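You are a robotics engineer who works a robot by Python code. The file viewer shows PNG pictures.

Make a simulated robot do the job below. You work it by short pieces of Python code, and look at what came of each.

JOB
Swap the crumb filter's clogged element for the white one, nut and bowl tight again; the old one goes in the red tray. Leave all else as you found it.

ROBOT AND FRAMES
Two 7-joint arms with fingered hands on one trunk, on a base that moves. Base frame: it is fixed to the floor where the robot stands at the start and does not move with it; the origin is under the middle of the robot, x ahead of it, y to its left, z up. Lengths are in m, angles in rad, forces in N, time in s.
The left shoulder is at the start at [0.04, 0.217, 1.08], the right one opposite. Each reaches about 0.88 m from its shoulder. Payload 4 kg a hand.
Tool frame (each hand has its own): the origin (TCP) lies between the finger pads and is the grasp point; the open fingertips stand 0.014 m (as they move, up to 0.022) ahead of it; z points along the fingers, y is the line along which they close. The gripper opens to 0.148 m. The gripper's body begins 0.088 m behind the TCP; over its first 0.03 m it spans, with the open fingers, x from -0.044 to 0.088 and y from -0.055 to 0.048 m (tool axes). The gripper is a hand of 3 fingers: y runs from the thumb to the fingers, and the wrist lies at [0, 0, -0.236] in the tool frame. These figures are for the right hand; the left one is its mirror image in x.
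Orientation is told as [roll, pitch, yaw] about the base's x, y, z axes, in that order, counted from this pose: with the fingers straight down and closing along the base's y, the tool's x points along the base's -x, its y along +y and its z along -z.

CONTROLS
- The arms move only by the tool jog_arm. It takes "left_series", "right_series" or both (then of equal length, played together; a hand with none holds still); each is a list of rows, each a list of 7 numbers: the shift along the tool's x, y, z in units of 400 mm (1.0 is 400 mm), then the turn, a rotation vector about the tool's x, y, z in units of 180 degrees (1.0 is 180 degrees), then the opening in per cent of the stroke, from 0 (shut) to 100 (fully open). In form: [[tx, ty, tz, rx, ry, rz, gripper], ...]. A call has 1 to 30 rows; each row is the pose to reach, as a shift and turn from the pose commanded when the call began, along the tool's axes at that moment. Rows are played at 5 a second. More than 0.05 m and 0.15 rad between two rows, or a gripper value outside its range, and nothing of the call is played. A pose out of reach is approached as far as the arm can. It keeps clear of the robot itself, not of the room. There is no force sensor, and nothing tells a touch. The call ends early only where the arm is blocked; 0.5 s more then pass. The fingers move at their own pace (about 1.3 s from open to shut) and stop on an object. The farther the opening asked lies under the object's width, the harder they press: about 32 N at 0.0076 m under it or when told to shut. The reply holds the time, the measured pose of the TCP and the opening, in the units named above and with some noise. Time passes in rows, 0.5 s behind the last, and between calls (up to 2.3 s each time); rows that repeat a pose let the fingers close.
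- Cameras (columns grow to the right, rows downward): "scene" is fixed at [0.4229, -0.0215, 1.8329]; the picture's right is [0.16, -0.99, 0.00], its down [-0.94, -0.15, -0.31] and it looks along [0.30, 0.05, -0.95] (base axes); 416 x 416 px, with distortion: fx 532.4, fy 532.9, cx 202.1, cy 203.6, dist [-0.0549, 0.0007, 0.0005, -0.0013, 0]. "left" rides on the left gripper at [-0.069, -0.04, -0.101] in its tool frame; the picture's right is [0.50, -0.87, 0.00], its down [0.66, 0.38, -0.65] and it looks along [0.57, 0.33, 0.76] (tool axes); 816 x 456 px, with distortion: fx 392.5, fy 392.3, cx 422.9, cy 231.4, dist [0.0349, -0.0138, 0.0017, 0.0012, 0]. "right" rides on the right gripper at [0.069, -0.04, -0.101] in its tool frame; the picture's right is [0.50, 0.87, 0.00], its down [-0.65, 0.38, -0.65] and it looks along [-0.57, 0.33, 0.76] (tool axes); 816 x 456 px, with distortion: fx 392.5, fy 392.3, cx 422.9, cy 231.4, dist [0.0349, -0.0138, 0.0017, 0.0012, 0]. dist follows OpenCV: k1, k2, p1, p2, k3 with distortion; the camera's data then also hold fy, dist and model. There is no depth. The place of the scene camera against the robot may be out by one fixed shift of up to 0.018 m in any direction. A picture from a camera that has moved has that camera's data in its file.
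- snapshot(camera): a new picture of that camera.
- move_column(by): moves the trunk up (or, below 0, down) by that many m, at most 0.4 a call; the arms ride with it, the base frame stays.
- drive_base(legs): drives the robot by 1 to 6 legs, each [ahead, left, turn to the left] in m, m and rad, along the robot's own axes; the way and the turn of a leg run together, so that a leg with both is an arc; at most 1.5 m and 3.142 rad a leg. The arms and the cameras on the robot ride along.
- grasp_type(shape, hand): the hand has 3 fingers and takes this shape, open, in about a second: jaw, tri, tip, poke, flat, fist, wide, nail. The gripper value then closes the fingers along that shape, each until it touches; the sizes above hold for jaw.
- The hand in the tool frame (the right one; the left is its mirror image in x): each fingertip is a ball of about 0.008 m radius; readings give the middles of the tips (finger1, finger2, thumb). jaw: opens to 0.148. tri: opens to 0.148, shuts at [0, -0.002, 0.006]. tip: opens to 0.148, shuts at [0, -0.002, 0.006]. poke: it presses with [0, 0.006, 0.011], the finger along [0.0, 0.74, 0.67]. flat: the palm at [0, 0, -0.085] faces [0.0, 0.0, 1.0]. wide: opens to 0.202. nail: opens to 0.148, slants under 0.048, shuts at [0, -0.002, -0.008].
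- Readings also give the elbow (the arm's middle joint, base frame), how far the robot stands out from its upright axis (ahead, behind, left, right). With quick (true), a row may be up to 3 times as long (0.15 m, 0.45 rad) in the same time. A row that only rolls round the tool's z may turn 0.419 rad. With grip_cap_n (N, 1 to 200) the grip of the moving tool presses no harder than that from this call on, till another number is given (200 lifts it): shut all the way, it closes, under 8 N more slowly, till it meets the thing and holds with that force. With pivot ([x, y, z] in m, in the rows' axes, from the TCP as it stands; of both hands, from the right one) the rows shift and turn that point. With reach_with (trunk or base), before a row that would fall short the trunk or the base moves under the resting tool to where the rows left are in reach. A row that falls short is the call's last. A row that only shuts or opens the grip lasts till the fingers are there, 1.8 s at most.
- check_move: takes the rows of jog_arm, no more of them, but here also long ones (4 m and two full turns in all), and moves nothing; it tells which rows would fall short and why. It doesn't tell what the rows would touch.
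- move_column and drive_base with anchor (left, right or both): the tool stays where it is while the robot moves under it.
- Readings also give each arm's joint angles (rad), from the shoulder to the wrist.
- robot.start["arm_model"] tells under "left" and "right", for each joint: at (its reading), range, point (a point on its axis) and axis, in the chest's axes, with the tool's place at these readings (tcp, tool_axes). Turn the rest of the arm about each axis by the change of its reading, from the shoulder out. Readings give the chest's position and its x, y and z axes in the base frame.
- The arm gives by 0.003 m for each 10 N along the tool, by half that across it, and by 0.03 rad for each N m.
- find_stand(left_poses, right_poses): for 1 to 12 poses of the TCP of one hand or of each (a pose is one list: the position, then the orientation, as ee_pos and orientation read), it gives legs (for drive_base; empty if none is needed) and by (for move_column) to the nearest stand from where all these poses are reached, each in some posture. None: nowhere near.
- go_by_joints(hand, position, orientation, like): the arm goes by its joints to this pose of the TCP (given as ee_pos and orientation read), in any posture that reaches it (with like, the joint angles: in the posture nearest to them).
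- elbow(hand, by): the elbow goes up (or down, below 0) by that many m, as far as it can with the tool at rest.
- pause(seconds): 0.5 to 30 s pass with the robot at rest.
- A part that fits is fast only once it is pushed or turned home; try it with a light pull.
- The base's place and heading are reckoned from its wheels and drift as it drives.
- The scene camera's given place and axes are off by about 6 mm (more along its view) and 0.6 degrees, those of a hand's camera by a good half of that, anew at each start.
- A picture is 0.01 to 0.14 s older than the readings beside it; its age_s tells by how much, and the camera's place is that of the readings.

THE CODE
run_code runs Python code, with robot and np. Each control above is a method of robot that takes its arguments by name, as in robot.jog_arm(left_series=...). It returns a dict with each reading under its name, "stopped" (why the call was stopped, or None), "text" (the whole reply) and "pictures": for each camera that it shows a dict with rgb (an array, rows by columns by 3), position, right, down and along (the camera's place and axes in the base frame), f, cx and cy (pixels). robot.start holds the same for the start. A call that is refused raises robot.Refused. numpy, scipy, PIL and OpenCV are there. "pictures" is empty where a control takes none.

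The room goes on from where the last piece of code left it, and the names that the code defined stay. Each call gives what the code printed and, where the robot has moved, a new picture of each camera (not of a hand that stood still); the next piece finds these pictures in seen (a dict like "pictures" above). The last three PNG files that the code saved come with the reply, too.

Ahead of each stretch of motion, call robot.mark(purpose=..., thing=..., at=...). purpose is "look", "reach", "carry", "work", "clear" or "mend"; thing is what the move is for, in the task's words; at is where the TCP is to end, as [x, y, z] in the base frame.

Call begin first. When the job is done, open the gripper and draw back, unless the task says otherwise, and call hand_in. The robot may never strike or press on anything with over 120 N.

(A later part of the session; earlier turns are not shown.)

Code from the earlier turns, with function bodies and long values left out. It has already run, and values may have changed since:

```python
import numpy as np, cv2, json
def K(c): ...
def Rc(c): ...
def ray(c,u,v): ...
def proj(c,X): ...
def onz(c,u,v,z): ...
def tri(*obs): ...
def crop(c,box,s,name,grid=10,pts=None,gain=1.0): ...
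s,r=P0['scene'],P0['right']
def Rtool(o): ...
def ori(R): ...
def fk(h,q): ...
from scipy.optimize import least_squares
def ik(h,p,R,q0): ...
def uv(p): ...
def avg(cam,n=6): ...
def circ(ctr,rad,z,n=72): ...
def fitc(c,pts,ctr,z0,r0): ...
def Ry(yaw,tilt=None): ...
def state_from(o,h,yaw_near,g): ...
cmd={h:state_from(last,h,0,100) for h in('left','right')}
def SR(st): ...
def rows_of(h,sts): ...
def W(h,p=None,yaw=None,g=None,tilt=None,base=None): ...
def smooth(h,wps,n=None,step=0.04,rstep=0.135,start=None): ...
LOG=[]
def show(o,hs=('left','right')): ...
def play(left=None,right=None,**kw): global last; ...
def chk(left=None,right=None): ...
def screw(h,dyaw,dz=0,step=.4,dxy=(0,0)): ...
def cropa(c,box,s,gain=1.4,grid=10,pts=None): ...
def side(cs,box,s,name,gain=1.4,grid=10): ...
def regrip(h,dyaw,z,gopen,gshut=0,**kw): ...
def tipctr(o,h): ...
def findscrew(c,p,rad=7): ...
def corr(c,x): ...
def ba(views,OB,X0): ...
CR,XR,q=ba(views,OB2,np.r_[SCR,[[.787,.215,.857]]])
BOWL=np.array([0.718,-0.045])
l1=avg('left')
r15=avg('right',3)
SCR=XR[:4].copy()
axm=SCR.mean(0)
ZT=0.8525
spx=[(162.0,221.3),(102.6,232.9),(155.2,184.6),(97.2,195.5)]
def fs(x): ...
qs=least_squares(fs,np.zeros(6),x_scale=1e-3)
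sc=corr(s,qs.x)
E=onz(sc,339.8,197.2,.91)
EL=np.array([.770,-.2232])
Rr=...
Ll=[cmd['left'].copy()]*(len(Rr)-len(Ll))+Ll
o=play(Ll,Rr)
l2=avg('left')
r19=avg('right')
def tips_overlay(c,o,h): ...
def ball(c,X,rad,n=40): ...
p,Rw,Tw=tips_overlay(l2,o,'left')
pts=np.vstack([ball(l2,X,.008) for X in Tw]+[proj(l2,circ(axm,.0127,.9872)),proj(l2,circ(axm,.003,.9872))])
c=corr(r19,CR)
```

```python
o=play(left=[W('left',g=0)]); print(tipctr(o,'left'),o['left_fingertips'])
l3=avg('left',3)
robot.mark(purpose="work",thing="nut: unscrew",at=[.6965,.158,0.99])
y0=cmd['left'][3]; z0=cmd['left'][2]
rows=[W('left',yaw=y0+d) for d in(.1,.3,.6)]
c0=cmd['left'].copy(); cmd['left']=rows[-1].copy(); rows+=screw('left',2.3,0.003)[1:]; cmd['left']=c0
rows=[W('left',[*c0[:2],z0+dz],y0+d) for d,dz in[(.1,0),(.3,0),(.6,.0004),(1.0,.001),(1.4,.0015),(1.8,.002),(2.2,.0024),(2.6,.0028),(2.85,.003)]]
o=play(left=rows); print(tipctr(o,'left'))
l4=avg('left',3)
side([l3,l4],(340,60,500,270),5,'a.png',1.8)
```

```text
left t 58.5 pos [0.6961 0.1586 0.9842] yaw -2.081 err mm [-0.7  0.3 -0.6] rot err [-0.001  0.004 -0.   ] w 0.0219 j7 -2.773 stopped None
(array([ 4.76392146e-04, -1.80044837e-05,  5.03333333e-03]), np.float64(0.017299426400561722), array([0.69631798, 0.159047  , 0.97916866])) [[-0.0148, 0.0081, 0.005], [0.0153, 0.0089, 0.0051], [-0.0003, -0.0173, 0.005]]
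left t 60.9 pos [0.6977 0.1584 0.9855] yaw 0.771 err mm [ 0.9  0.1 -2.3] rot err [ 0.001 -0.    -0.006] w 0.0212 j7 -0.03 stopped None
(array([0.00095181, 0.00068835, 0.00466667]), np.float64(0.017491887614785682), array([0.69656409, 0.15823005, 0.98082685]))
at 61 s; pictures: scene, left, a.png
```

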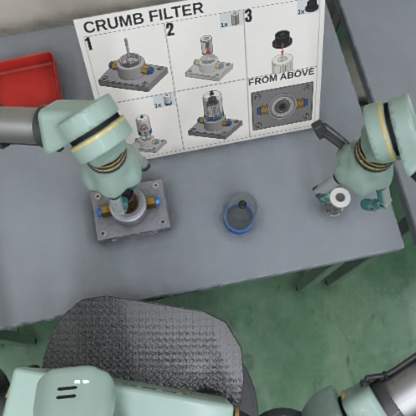

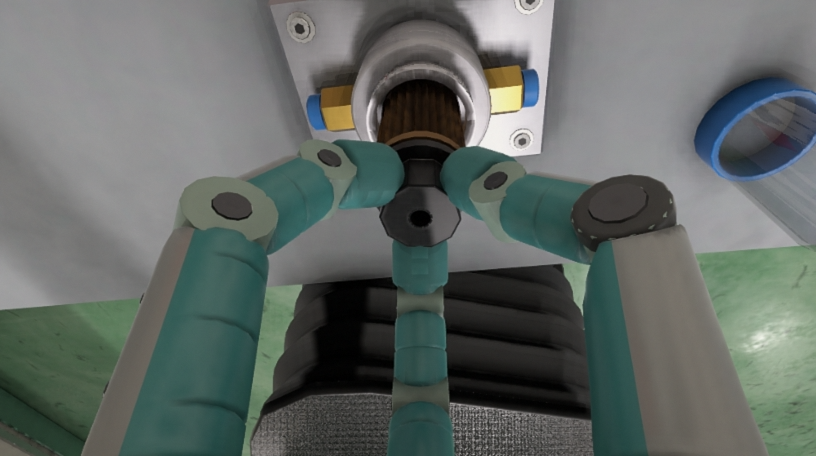

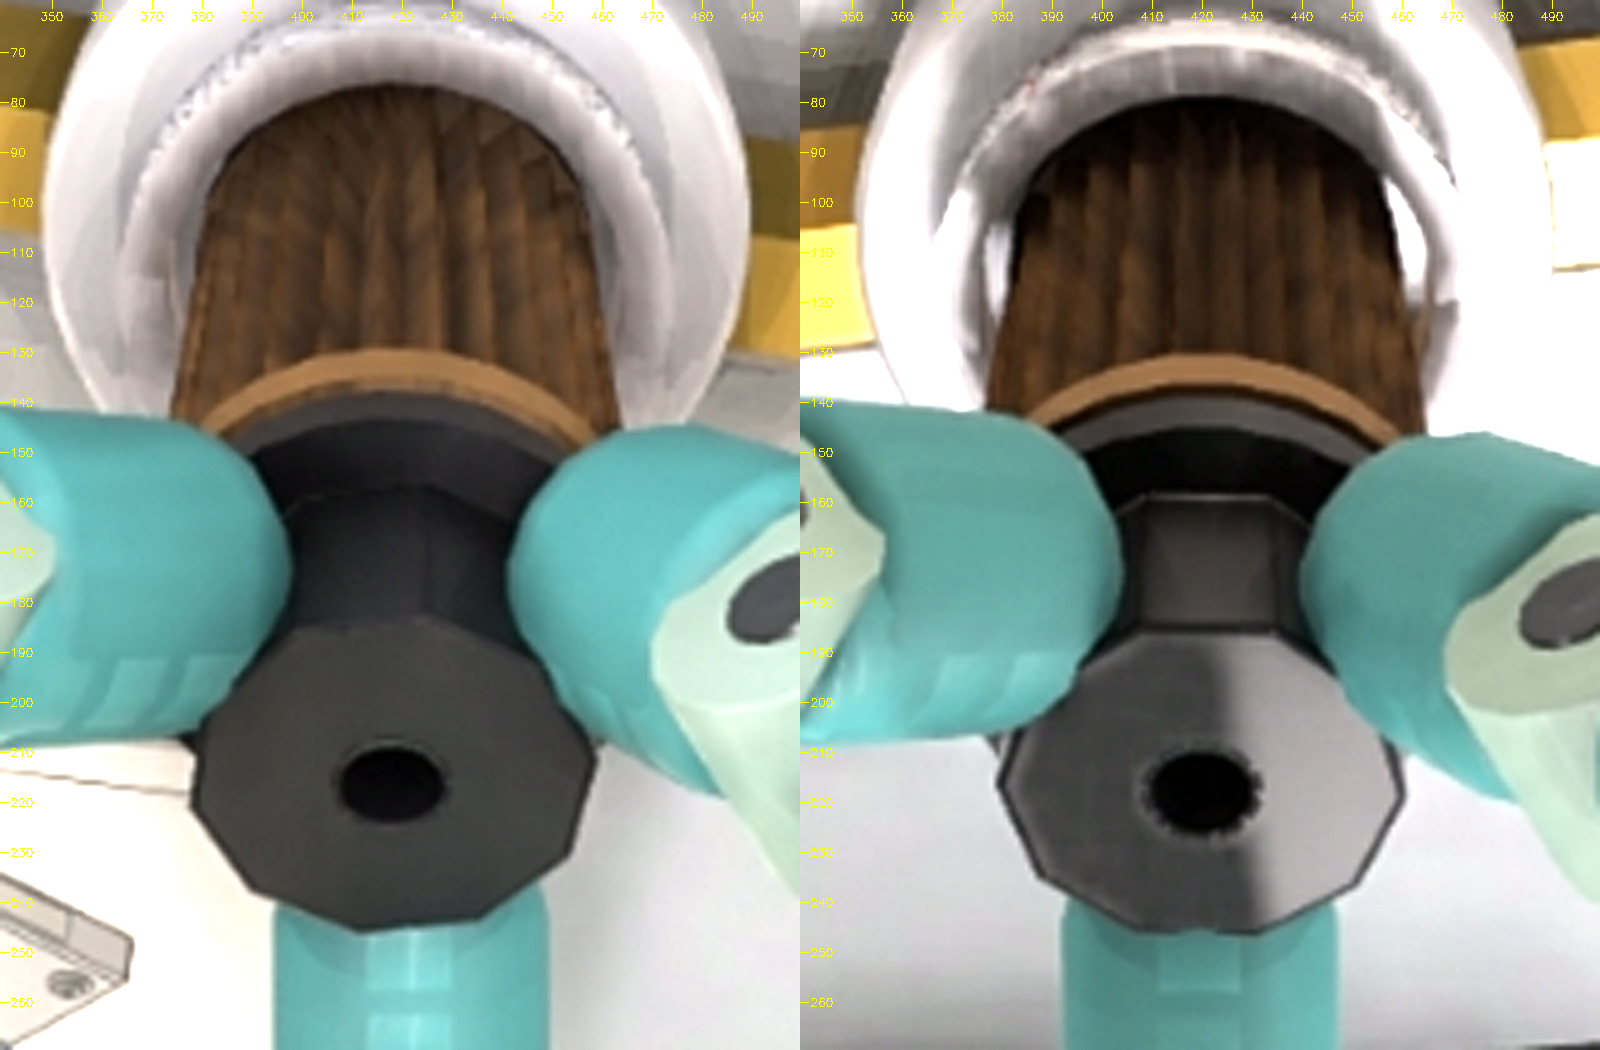

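```python
o=play(left=screw('left',2.95,0.001)); print(tipctr(o,'left'))
l5=avg('left',3)
side([l4,l5],(340,60,500,270),5,'a.png',1.8)
```

```text
left t 63.4 pos [0.6937 0.1572 0.9852] yaw 3.721 err mm [-3.1 -1.1 -3.6] rot err [ 0.001  0.008 -0.003] w 0.0212 j7 2.742 stopped None
(array([0.00282157, 0.00052267, 0.00496667]), np.float64(0.017464545249242305), array([0.69636247, 0.15834781, 0.98025065]))
at 63 s; pictures: scene, left, a.png
```

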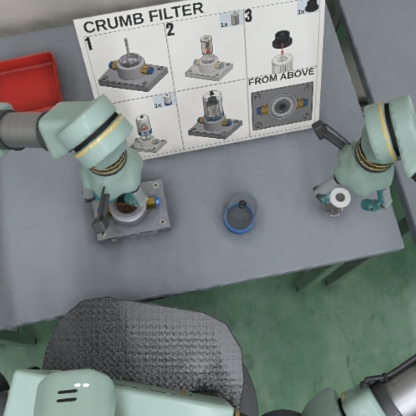

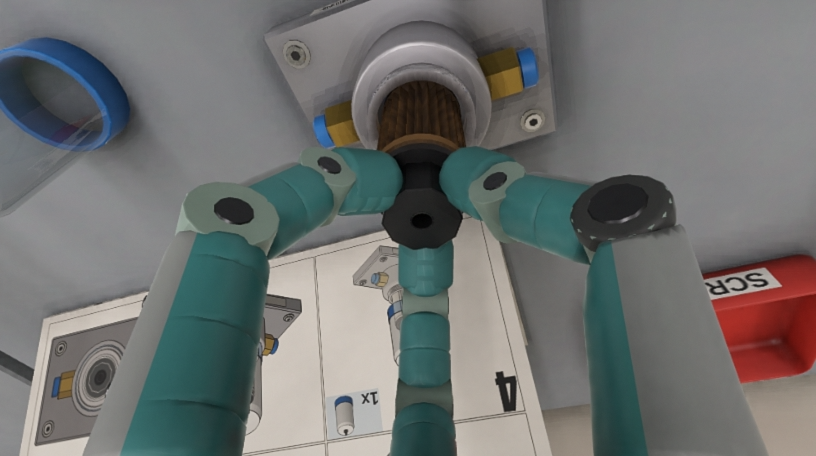

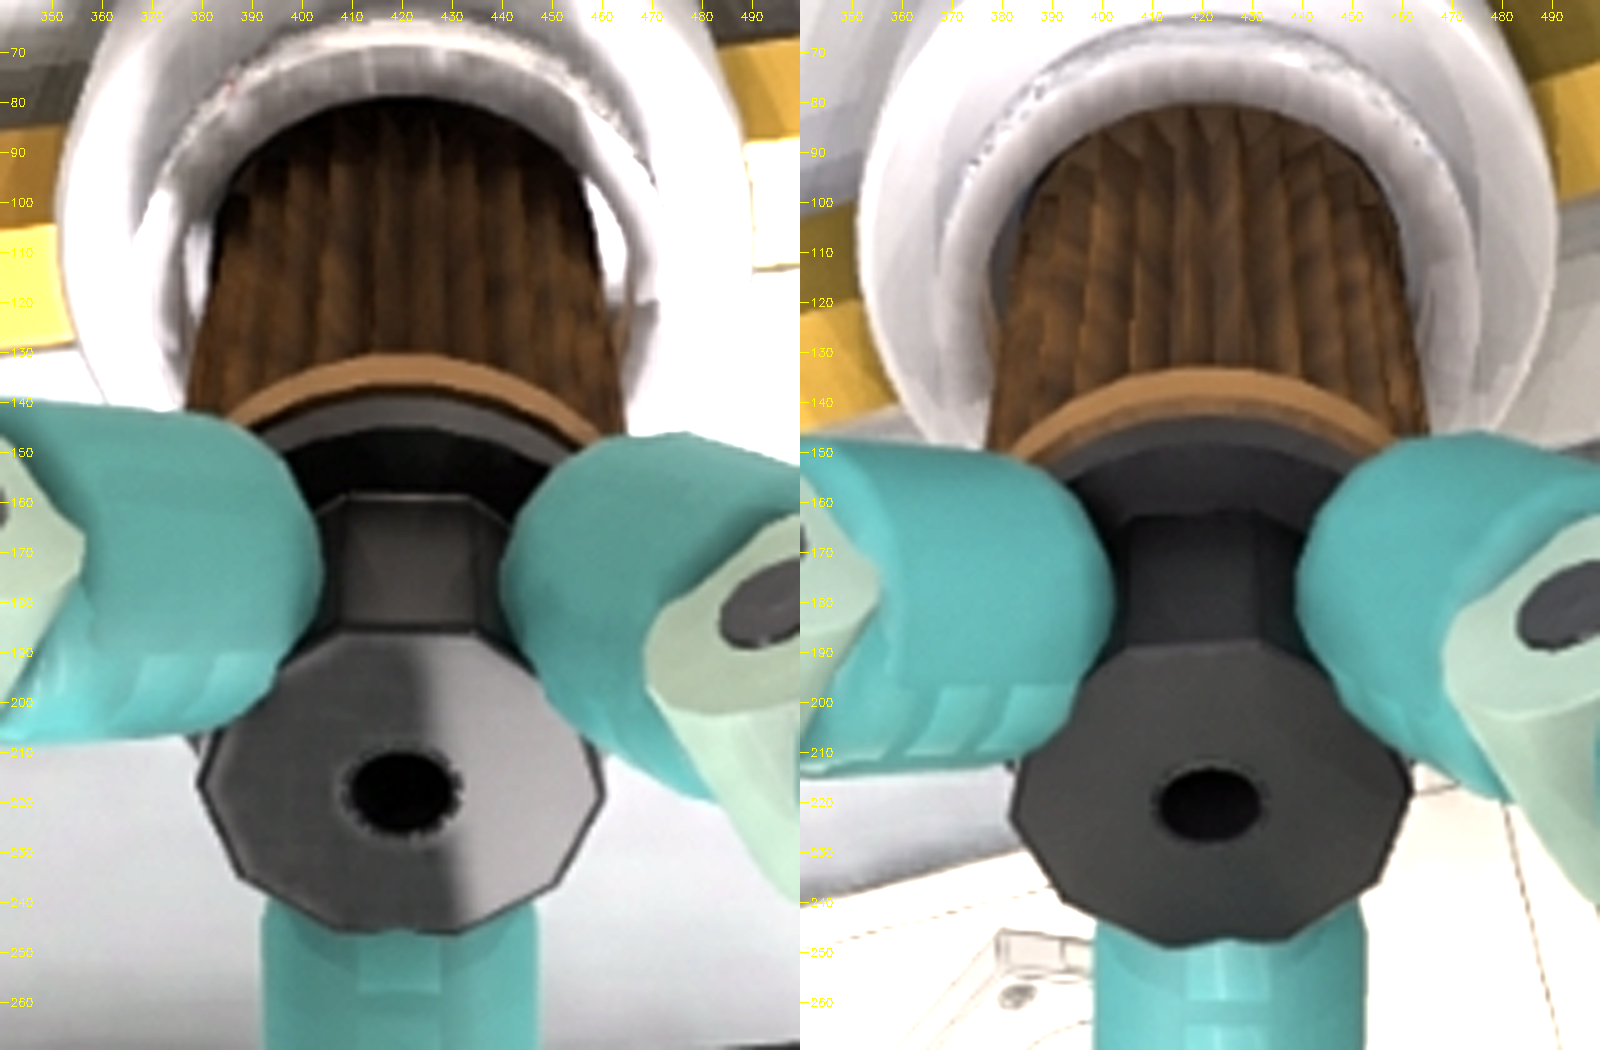

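```python
AXL=np.array([.6970,.1588])
play(left=[W('left',[*AXL,.9855],g=26)])
o=play(left=screw('left',-2.08-cmd['left'][3])); print(tipctr(o,'left'))
l6=avg('left',4)
side([l2,l6],(340,60,500,270),5,'a.png',1.8)
```

```text
left t 64.8 pos [0.6972 0.16   0.9844] yaw 3.715 err mm [ 0.2  1.2 -1.1] rot err [-0.005  0.006 -0.007] w 0.0388 j7 2.735 stopped None
left t 68.5 pos [0.6942 0.1571 0.9849] yaw -2.084 err mm [-2.8 -1.7 -0.6] rot err [-0.004  0.003 -0.004] w 0.0384 j7 -2.761 stopped None
(array([-0.00027771, -0.00099057,  0.0057    ]), np.float64(0.02711205732840935), array([0.69322462, 0.15736365, 0.97919671]))
at 69 s; pictures: scene, left, a.png
```

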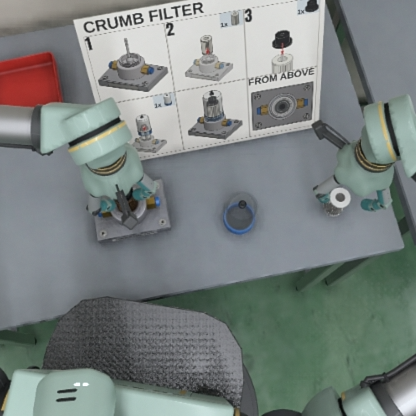

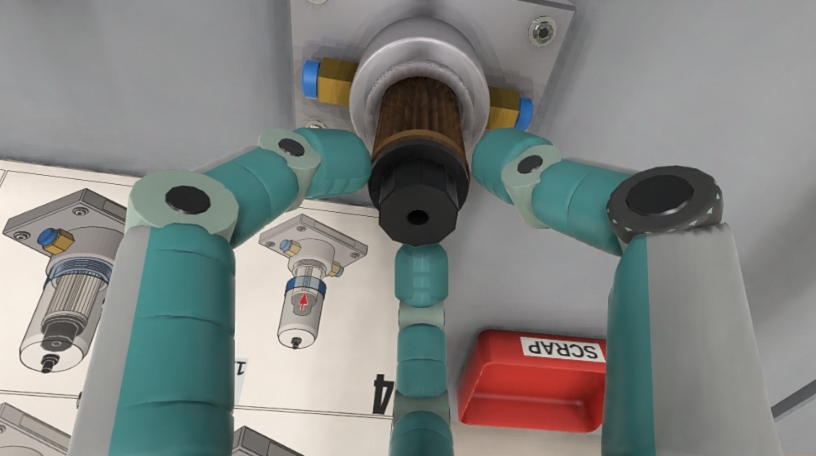

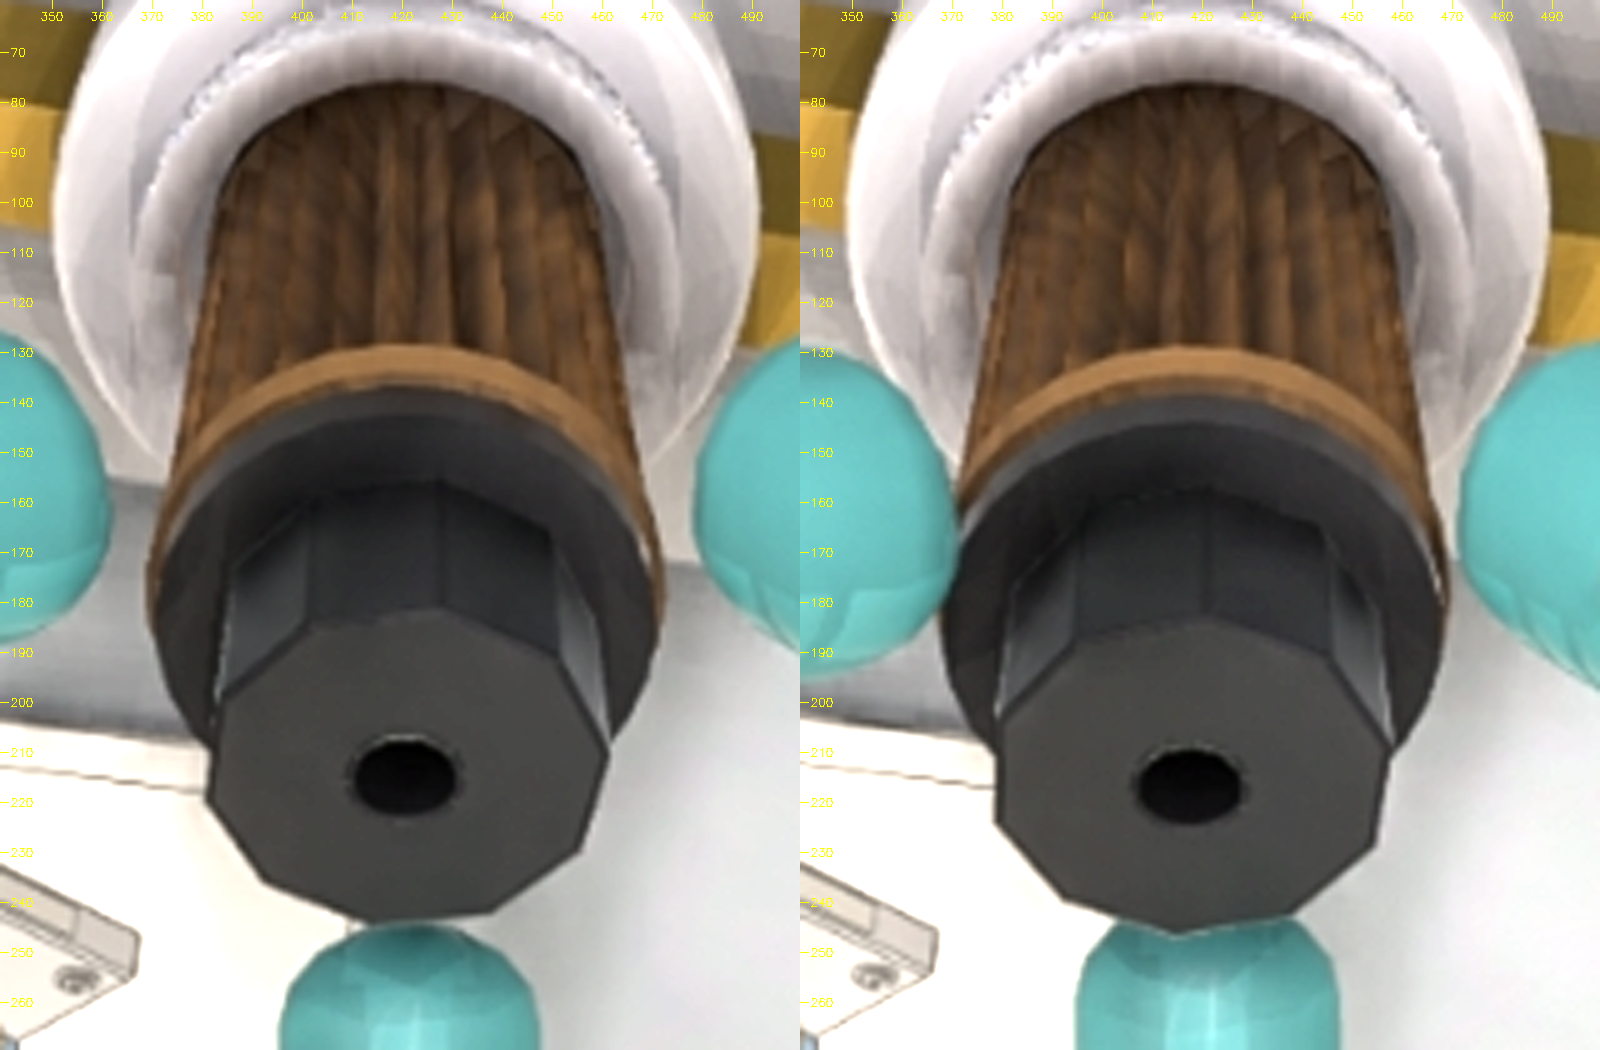

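```python
def zlag(o,h):
    c=robot.snapshot(camera=h)['pictures'][h]; p,_,_=tips_overlay(c,o,h)
    return (o[h+'_ee_pos'][2]+p[2])/2-cmd[h][2], c
def stroke(h,dyaw,pull,lead):
    rows=screw(h,dyaw,lead); n=len(rows)
    for i,st in enumerate(rows): st[2]+=pull*min(1,(i+1)/4)
    return play(**{h:rows})
nut_turn=5.8
zN=0.9855
play(left=[W('left',g=0)])
o=stroke('left',5.9,0.0032,0.001); nut_turn+=5.9
lag,c=zlag(o,'left'); print('lag',lag,tipctr(o,'left'))
l7=avg('left',3); side([l5,l7],(340,60,500,270),5,'a.png',1.8)
```

```text
left t 70.4 pos [0.6944 0.1569 0.9845] yaw -2.080 err mm [-2.6 -1.9 -1. ] rot err [ 0.    -0.003 -0.005] w 0.0206 j7 -2.758 stopped None
left t 74.2 pos [0.6968 0.1594 0.9856] yaw 3.816 err mm [-0.2  0.6 -4.1] rot err [-0.004  0.005 -0.001] w 0.0204 j7 2.855 stopped None
lag -0.004279561965000012 (array([-0.00080535,  0.00202077,  0.0049    ]), np.float64(0.017295435509128453), array([0.69743933, 0.1573426 , 0.98069078]))
at 74 s; pictures: scene, left, a.png
```

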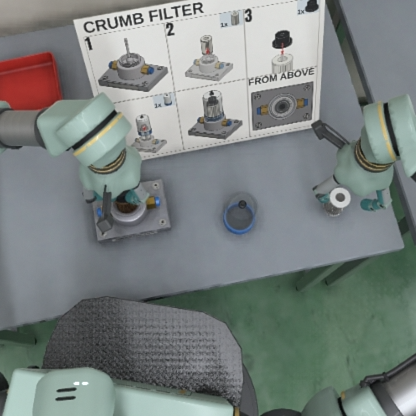

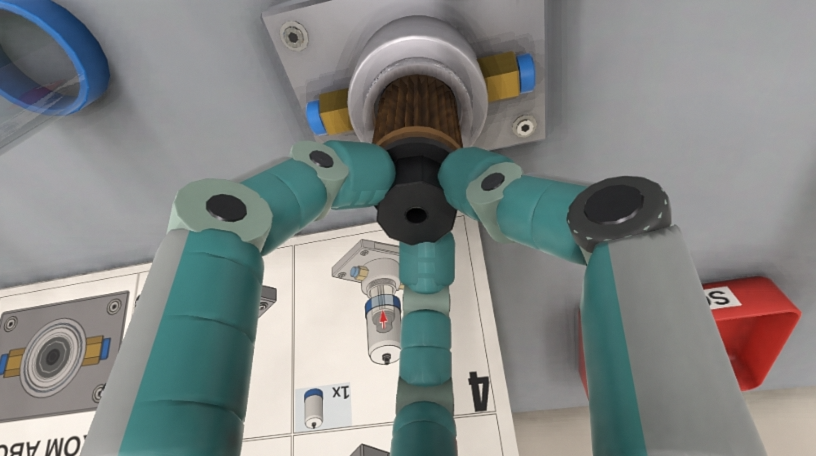

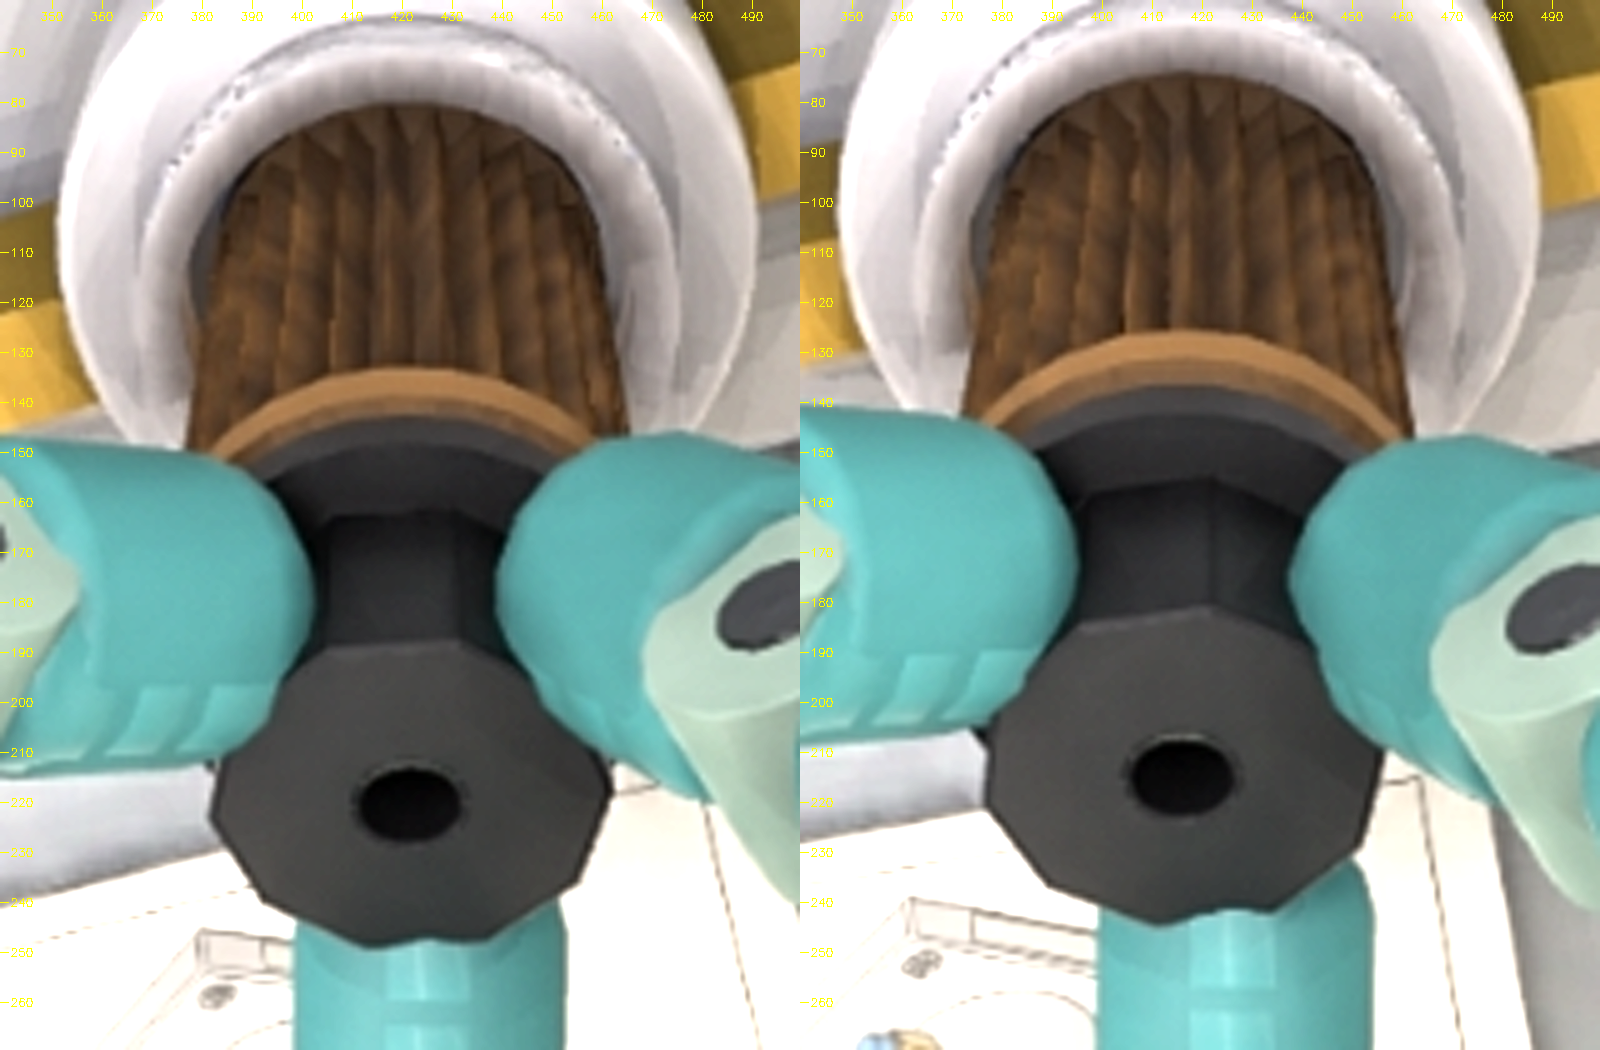

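```python
def rewind(h,xy,z,yaw,gopen,gshut=0,dxy=(0,0)):
    play(**{h:[W(h,[*xy,z],g=gopen)]})
    rows=screw(h,yaw-cmd[h][3],dxy=dxy)
    return play(**{h:rows+[W(h,g=gshut,base=rows[-1])]})
zN+=0.001
o=rewind('left',AXL,zN,-2.1,26,dxy=(.001,.0005)); print(tipctr(o,'left'))
o=stroke('left',5.95,0.0032,0.001); nut_turn+=5.95
lag,c=zlag(o,'left'); print('lag',lag,tipctr(o,'left'),nut_turn/2/np.pi)
l8=avg('left',3); side([l7,l8],(340,60,500,270),5,'a.png',1.8)
```

```text
left t 75.2 pos [0.696  0.1591 0.986 ] yaw 3.820 err mm [-1.   0.3 -0.5] rot err [ 0.     0.002 -0.005] w 0.0388 j7 2.857 stopped None
left t 80.3 pos [0.6972 0.161  0.9859] yaw -2.104 err mm [-0.8  1.7 -0.6] rot err [-0.004  0.006 -0.007] w 0.0226 j7 -2.791 stopped None
(array([-0.00249199,  0.00058819,  0.00483333]), np.float64(0.017439455933622925), array([0.69647451, 0.15858513, 0.98104622]))
left t 84.1 pos [0.699  0.1655 0.9867] yaw 3.855 err mm [ 1.   6.2 -4. ] rot err [ 0.005  0.01  -0.006] w 0.0207 j7 2.901 stopped None
lag -0.004528166629999997 (array([-0.00581489,  0.00353829,  0.00263333]), np.float64(0.016872005567774757), array([0.69693523, 0.15904611, 0.98398873])) 2.8090847455719525
at 84 s; pictures: scene, left, a.png
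```

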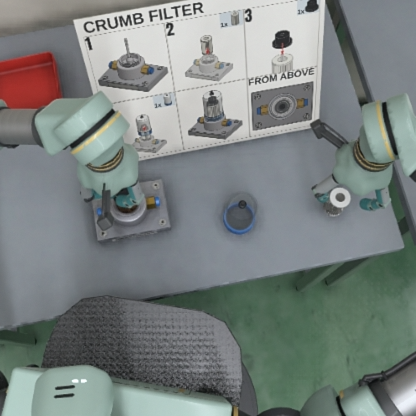

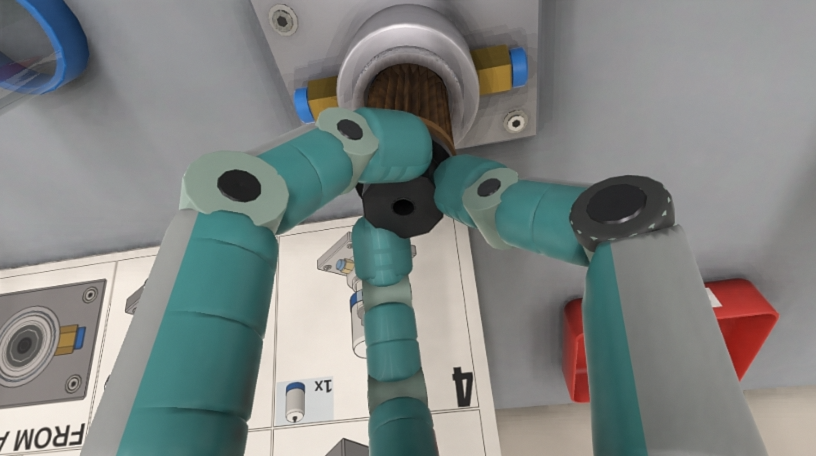

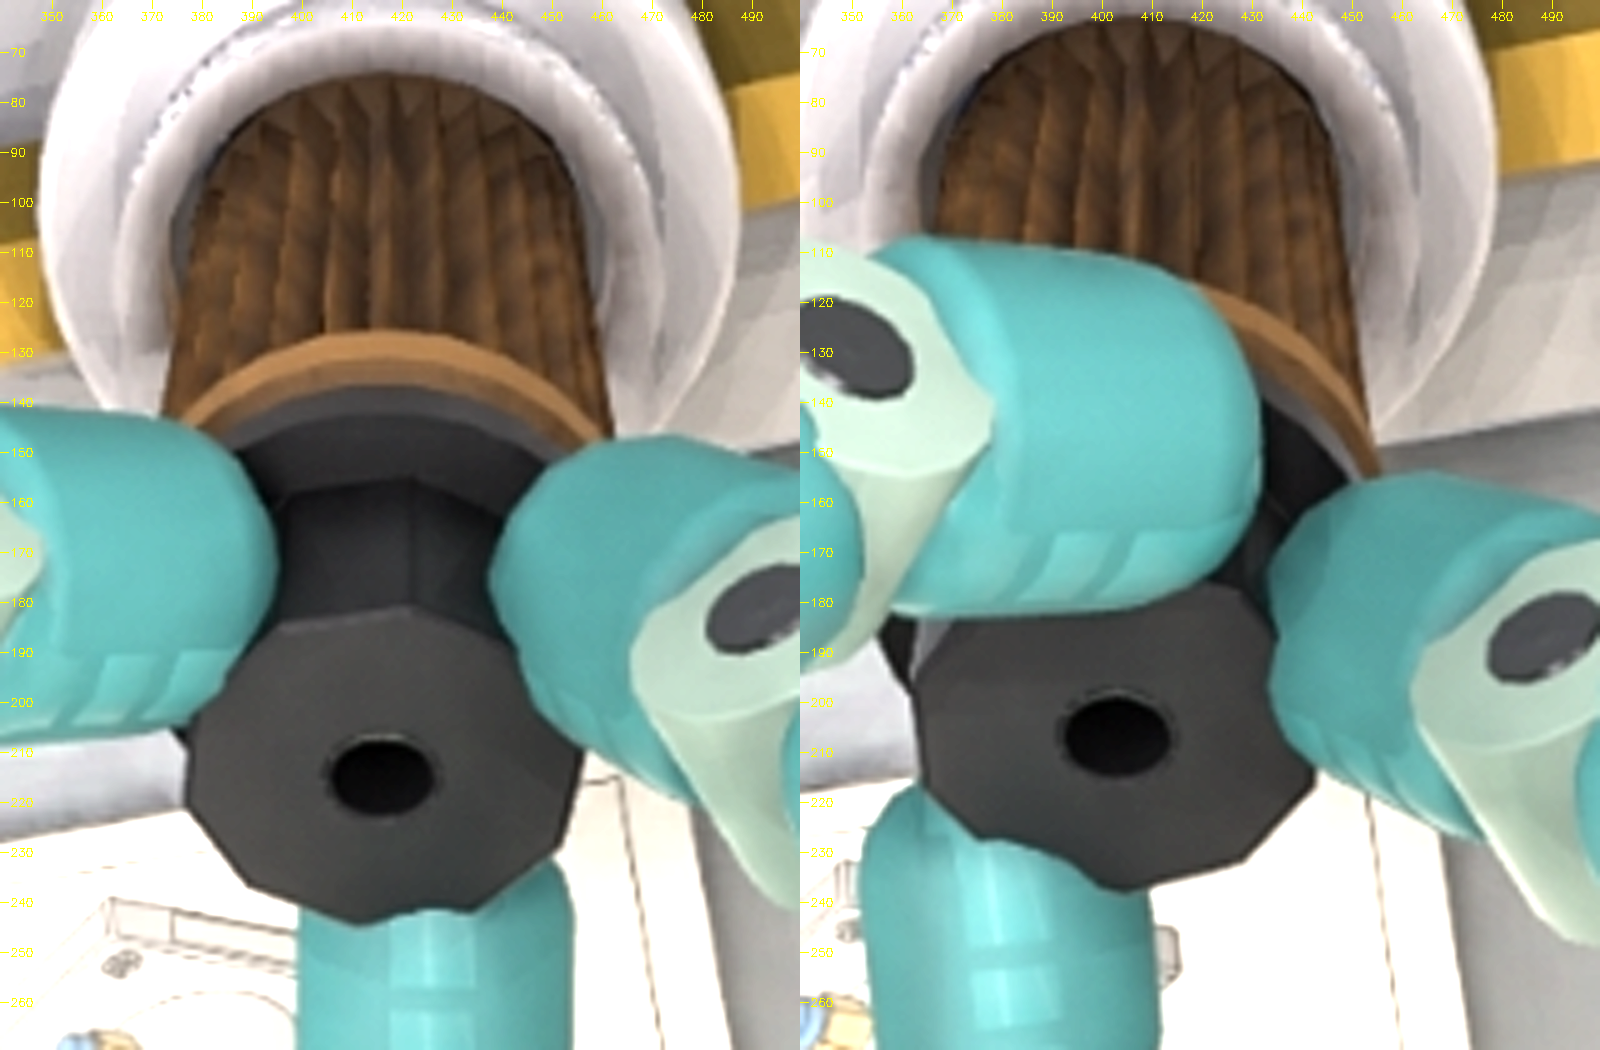

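```python
for t,c,d in LOG[-10:]:
    print(t,np.round(np.array(d['left_fingertips'])*1000,1).tolist(),d['left_gripper_width'],d['left_ee_pos'],d['left_joint angles'])
print(o['text'])
```

```text
58.5 [[-14.8, 8.1, 5.0], [15.3, 8.9, 5.1], [-0.3, -17.3, 5.0]] 0.0219 [0.6961, 0.1586, 0.9842] [1.981, 0.49, -1.618, 1.993, -1.794, 1.895, -2.773]
60.9 [[-15.4, 6.9, 4.6], [15.5, 10.4, 4.9], [0.6, -16.8, 4.5]] 0.0212 [0.6977, 0.1584, 0.9855] [1.784, 0.475, -1.349, 1.99, -2.066, 2.225, -0.03]
63.4 [[-13.1, 7.7, 5.4], [18.2, 8.8, 5.0], [0.6, -16.8, 4.5]] 0.0212 [0.6937, 0.1572, 0.9852] [1.637, 0.428, -1.15, 1.991, -2.351, 2.555, 2.742]
64.8 [[-24.5, 14.2, 4.7], [24.6, 13.3, 6.7], [0.1, -28.1, 6.3]] 0.0388 [0.6972, 0.16, 0.9844] [1.641, 0.431, -1.154, 1.991, -2.354, 2.55, 2.735]
68.5 [[-23.0, 13.8, 5.0], [22.7, 13.4, 5.8], [0.1, -28.1, 6.3]] 0.0384 [0.6942, 0.1571, 0.9849] [2.04, 0.487, -1.684, 1.995, -1.73, 1.82, -2.761]
70.4 [[-15.9, 8.7, 6.1], [17.2, 10.3, 4.8], [0.8, -15.2, 5.2]] 0.0206 [0.6944, 0.1569, 0.9845] [2.039, 0.49, -1.682, 1.997, -1.73, 1.817, -2.758]
74.2 [[-16.4, 9.5, 5.0], [15.9, 6.5, 4.5], [0.8, -15.2, 5.2]] 0.0204 [0.6968, 0.1594, 0.9856] [1.649, 0.436, -1.168, 1.99, -2.321, 2.52, 2.855]
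75.2 [[-22.8, 13.6, 5.8], [23.2, 13.0, 5.1], [-0.4, -27.8, 5.3]] 0.0388 [0.696, 0.1591, 0.986] [1.649, 0.436, -1.166, 1.991, -2.321, 2.517, 2.857]
80.3 [[-17.3, 9.8, 4.4], [13.1, 8.4, 4.7], [-0.2, -16.7, 5.4]] 0.0226 [0.6972, 0.161, 0.9859] [2.056, 0.489, -1.702, 1.991, -1.719, 1.81, -2.791]
84.1 [[-19.8, -5.9, 2.1], [3.2, 17.8, 2.9], [0.0, -12.3, 2.9]] 0.0207 [0.699, 0.1655, 0.9867] [1.672, 0.445, -1.192, 1.988, -2.297, 2.494, 2.901]
time: 84.1
left_ee_pos: [0.699, 0.1655, 0.9867]
left_orientation: [-0.004, 0.011, -2.428]
left_gripper_width: 0.0207
left_shape: jaw
left_fingertips: [[-0.0198, -0.0059, 0.0021], [0.0032, 0.0178, 0.0029], [0.0, -0.0123, 0.0029]]
left_joint angles: [1.672, 0.445, -1.192, 1.988, -2.297, 2.494, 2.901]
left_elbow: [0.6672, 0.423, 1.1221]
right_ee_pos: [0.7703, -0.2197, 0.9651]
right_orientation: [0.002, -0.002, -2.63]
right_gripper_width: 0.0654
right_shape: jaw
right_fingertips: [[0.0351, 0.0205, 0.0056], [-0.0351, 0.0198, 0.0067], [-0.0001, -0.0396, 0.0065]]
right_joint angles: [2.112, 0.883, -1.948, 1.792, -1.84, 1.881, -1.836]
right_elbow: [0.5591, -0.4113, 1.1988]
left joints allow a turn about the tool's z of: [6.109, -0.349]
trunk travel left (down, up): [-0.25, 0.256]
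robot x, y, heading: [0.2923, 0.0691, 0.006]
stands out: [0.551, 0.276, 0.42, 0.556]
chest position: [0.2986, 0.0705, 1.078]
chest axes: [[1.0, 0.0055, -0.0062], [-0.0055, 1.0, -0.0011], [0.0062, 0.0011, 1.0]]
at 84 s; pictures: none, as the robot has not moved
```

```python
zN+=0.001
play(left=[W('left',g=28)])
st=W('left',[*AXL,zN]); c0=cmd['left'].copy()
rows=screw('left',-2.1-c0[3],dxy=AXL-c0[:2])
for i,x in enumerate(rows): x[2]=c0[2]+(zN-c0[2])*min(1,(i+1)/6)
o=play(left=rows); print(o['left_fingertips'])
l9=avg('left',4)
side([l6,l9],(340,60,500,270),5,'a.png',1.8)
```

```text
left t 85.7 pos [0.6965 0.1581 0.99  ] yaw 3.844 err mm [-1.5 -1.2 -0.7] rot err [-0.006  0.011 -0.009] w 0.0417 j7 2.894 stopped None
left t 89.5 pos [0.6946 0.1593 0.9875] yaw -2.103 err mm [-2.4  0.5  0. ] rot err [-0.003  0.005 -0.009] w 0.0417 j7 -2.784 stopped None
[[-0.0251, 0.0144, 0.0058], [0.0244, 0.0136, 0.0055], [-0.0003, -0.0298, 0.006]]
at 89 s; pictures: scene, left, a.png
```

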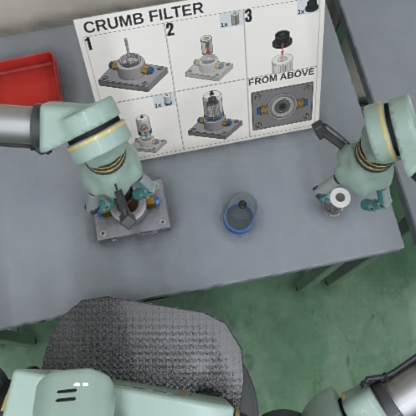

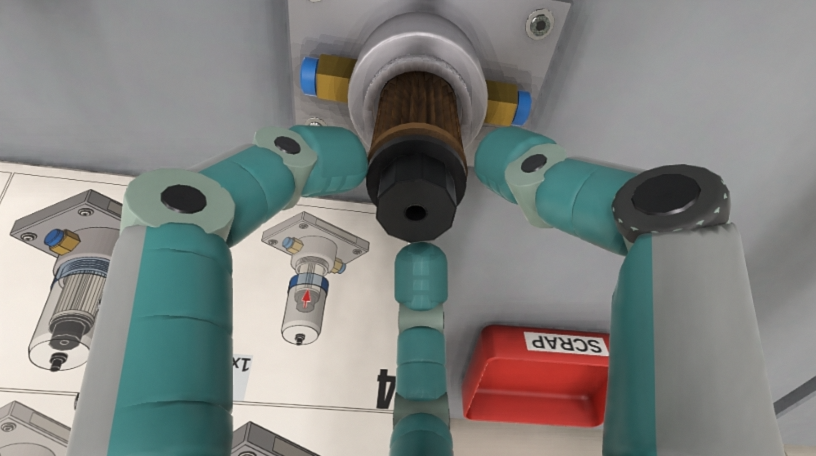

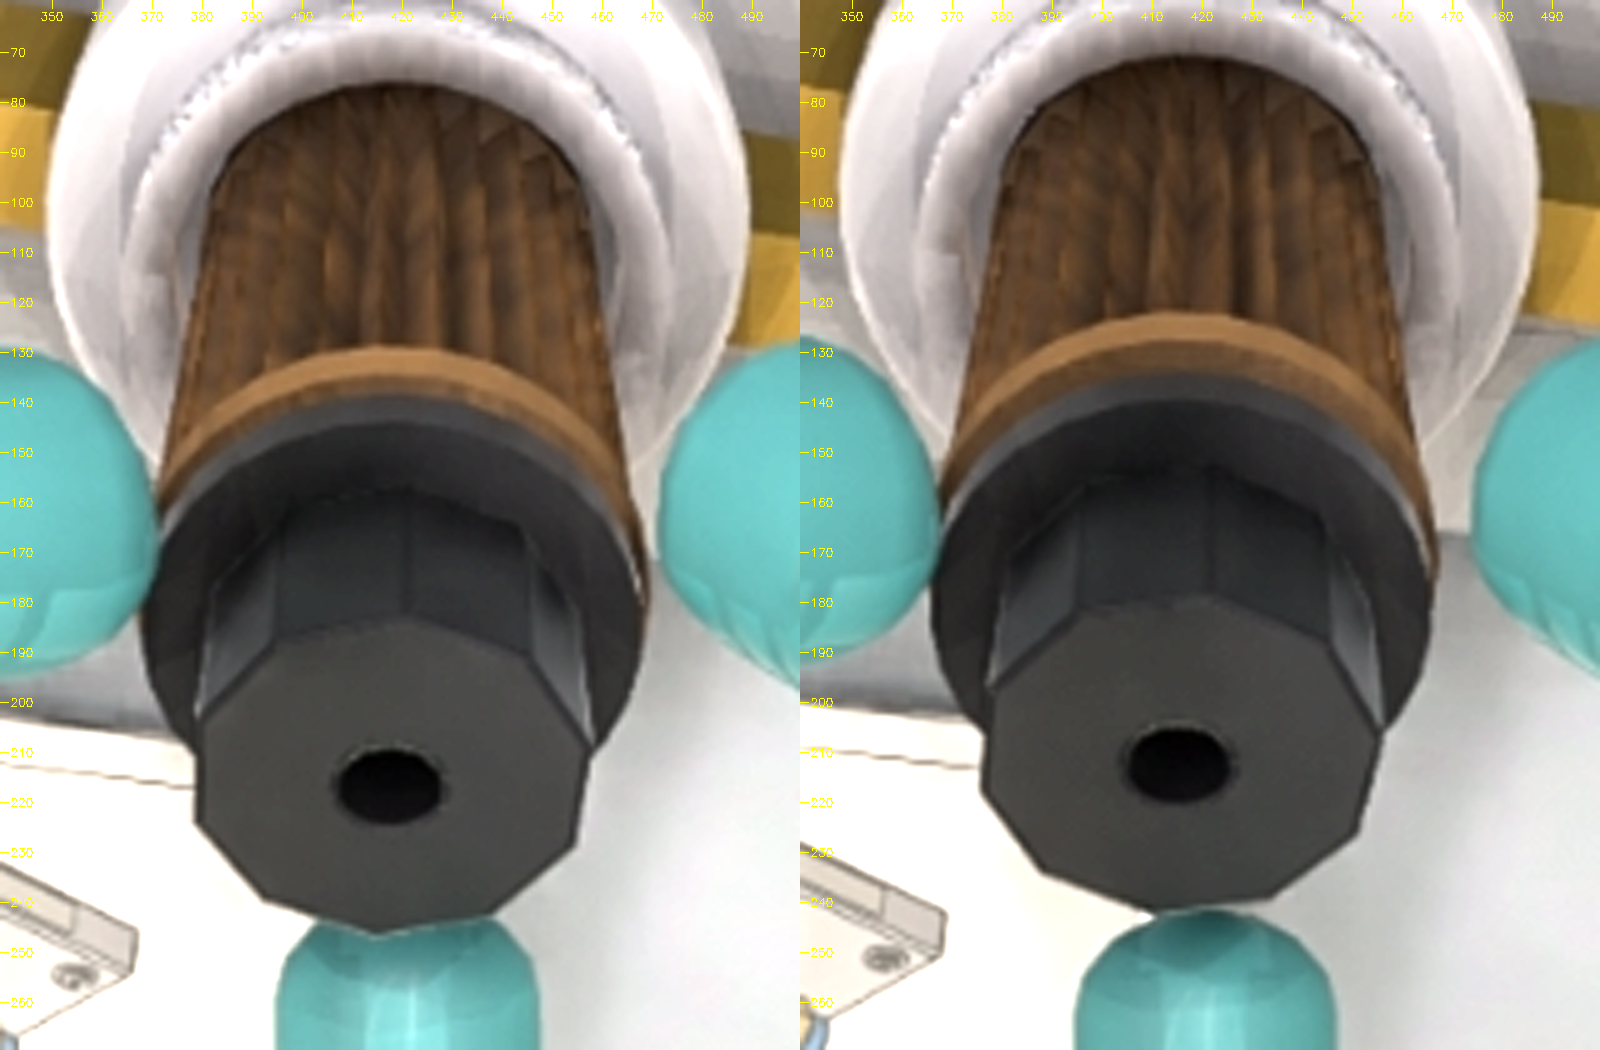

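```python
def hole(c,p0=(420,214),rad=22):
    g=cv2.GaussianBlur(c['rgb'].astype(np.float32).mean(2),(0,0),1); x,y=int(p0[0]),int(p0[1])
    w=g[y-rad:y+rad+1,x-rad:x+rad+1]; m=(w<(w.min()+np.median(w))/2).astype(np.uint8)
    n,lab,st,ce=cv2.connectedComponentsWithStats(m); j,i=np.unravel_index(w.argmin(),w.shape); k=lab[j,i]
    return ce[k]+[x-rad,y-rad],st[k,4]
for c in(l2,l3,l4,l5,l6,l7,l8,l9): print(hole(c))
def nutcorr(c,zrel=0):
    hp,_=hole(c); du=(hp[0]-420.8)/3.09e3; dv=(hp[1]-(214.8+2010*zrel))/3.09e3
    fw=c['along'][:2]/np.linalg.norm(c['along'][:2])
    return du*c['right'][:2]+dv/0.757*fw
d=nutcorr(l9,-.0008); print(d)
robot.mark(purpose="work",thing="nut: unscrew",at=[.6965,.158,0.992])
p=cmd['left'][:3]+[*((d*2+[.0019,-.0007])/3),-.0005]
o=play(left=[W('left',p),W('left',p,g=0)],grip_cap_n=16); print(tipctr(o,'left'),o['left_fingertips'])
o=stroke('left',3.0,0.003,0.0005); nut_turn+=3.0
lag,c=zlag(o,'left'); print('lag',lag,tipctr(o,'left'),o['left_fingertips'],nut_turn/2/np.pi)
l10=avg('left',3); side([l9,l10],(340,60,500,270),5,'a.png',1.8)
```

```text
(array([420.48945148, 215.29113924]), np.int32(237))
(array([417.80737705, 216.49180328]), np.int32(244))
(array([419.71428571, 218.02316602]), np.int32(259))
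(array([421.37552743, 220.58649789]), np.int32(237))
(array([417.42083333, 216.875     ]), np.int32(240))
(array([415.85897436, 215.18376068]), np.int32(234))
(array([404.63285024, 206.89855072]), np.int32(207))
(array([415.14344262, 212.57786885]), np.int32(244))
[ 0.00067608 -0.0017223 ]
left t 91.0 pos [0.6966 0.1585 0.9854] yaw -2.099 err mm [-1.5  1.1 -1.6] rot err [ 0.001  0.006 -0.007] w 0.0223 j7 -2.78 stopped None
(array([0.00020307, 0.00075783, 0.00506667]), np.float64(0.0177759815149229), array([0.69739298, 0.15832516, 0.98033766])) [[-0.0157, 0.0087, 0.0047], [0.0159, 0.0091, 0.005], [-0.0006, -0.017, 0.0055]]
left t 93.4 pos [0.6958 0.1577 0.9866] yaw 0.905 err mm [-2.3  0.3 -3.9] rot err [ 0.005  0.006 -0.004] w 0.0218 j7 0.175 stopped None
lag -0.0035206470800001055 (array([0.00020307, 0.00075783, 0.00506667]), np.float64(0.0177759815149229), array([0.6951005 , 0.1580363 , 0.98153204])) [[-0.0157, 0.0087, 0.0047], [0.0159, 0.0091, 0.005], [-0.0006, -0.017, 0.0055]] 3.2865495748476388
at 93 s; pictures: scene, left, a.png
```

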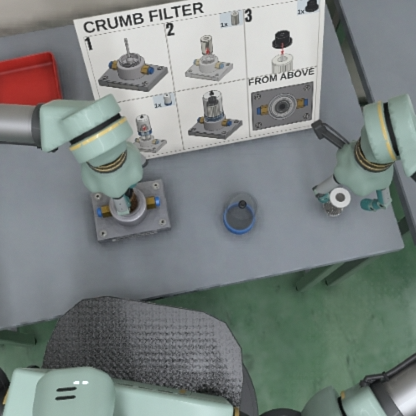

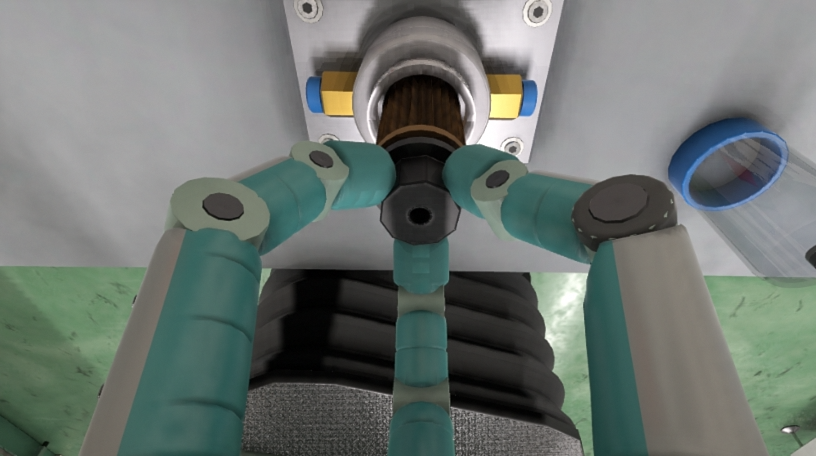

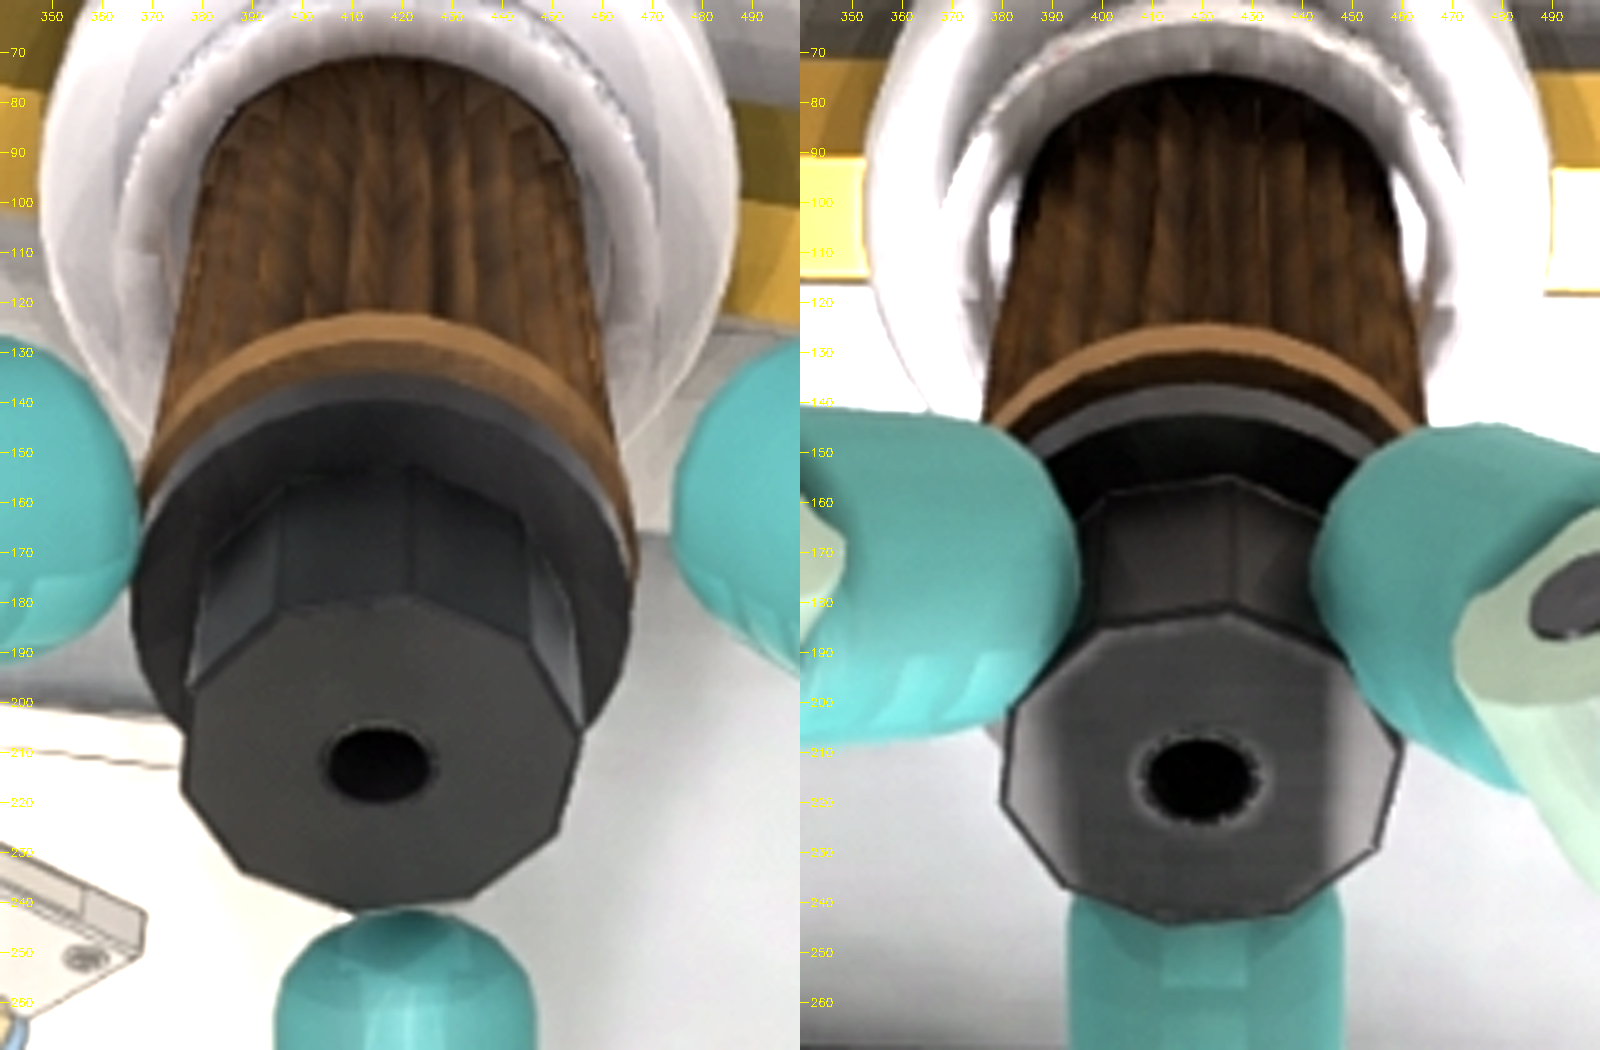

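```python
o=play(left=screw('left',2.95,0.0005)); nut_turn+=2.95
lag,c=zlag(o,'left'); print('lag',lag,tipctr(o,'left'),o['left_fingertips'],nut_turn/2/np.pi)
l11=avg('left',3); side([l10,l11],(340,60,500,270),5,'a.png',1.8)
```

```text
left t 95.8 pos [0.6956 0.1581 0.9875] yaw 3.855 err mm [-2.5  0.7 -3.5] rot err [ 0.005  0.005 -0.001] w 0.0218 j7 2.936 stopped None
lag -0.0029479770899999425 (array([0.00042705, 0.00024508, 0.00563333]), np.float64(0.018446473193731733), array([0.69608924, 0.15822177, 0.98186771])) [[-0.0157, 0.0092, 0.0051], [0.0173, 0.0077, 0.0052], [0.0002, -0.0182, 0.0066]] 3.7560566569687297
at 96 s; pictures: scene, left, a.png
```

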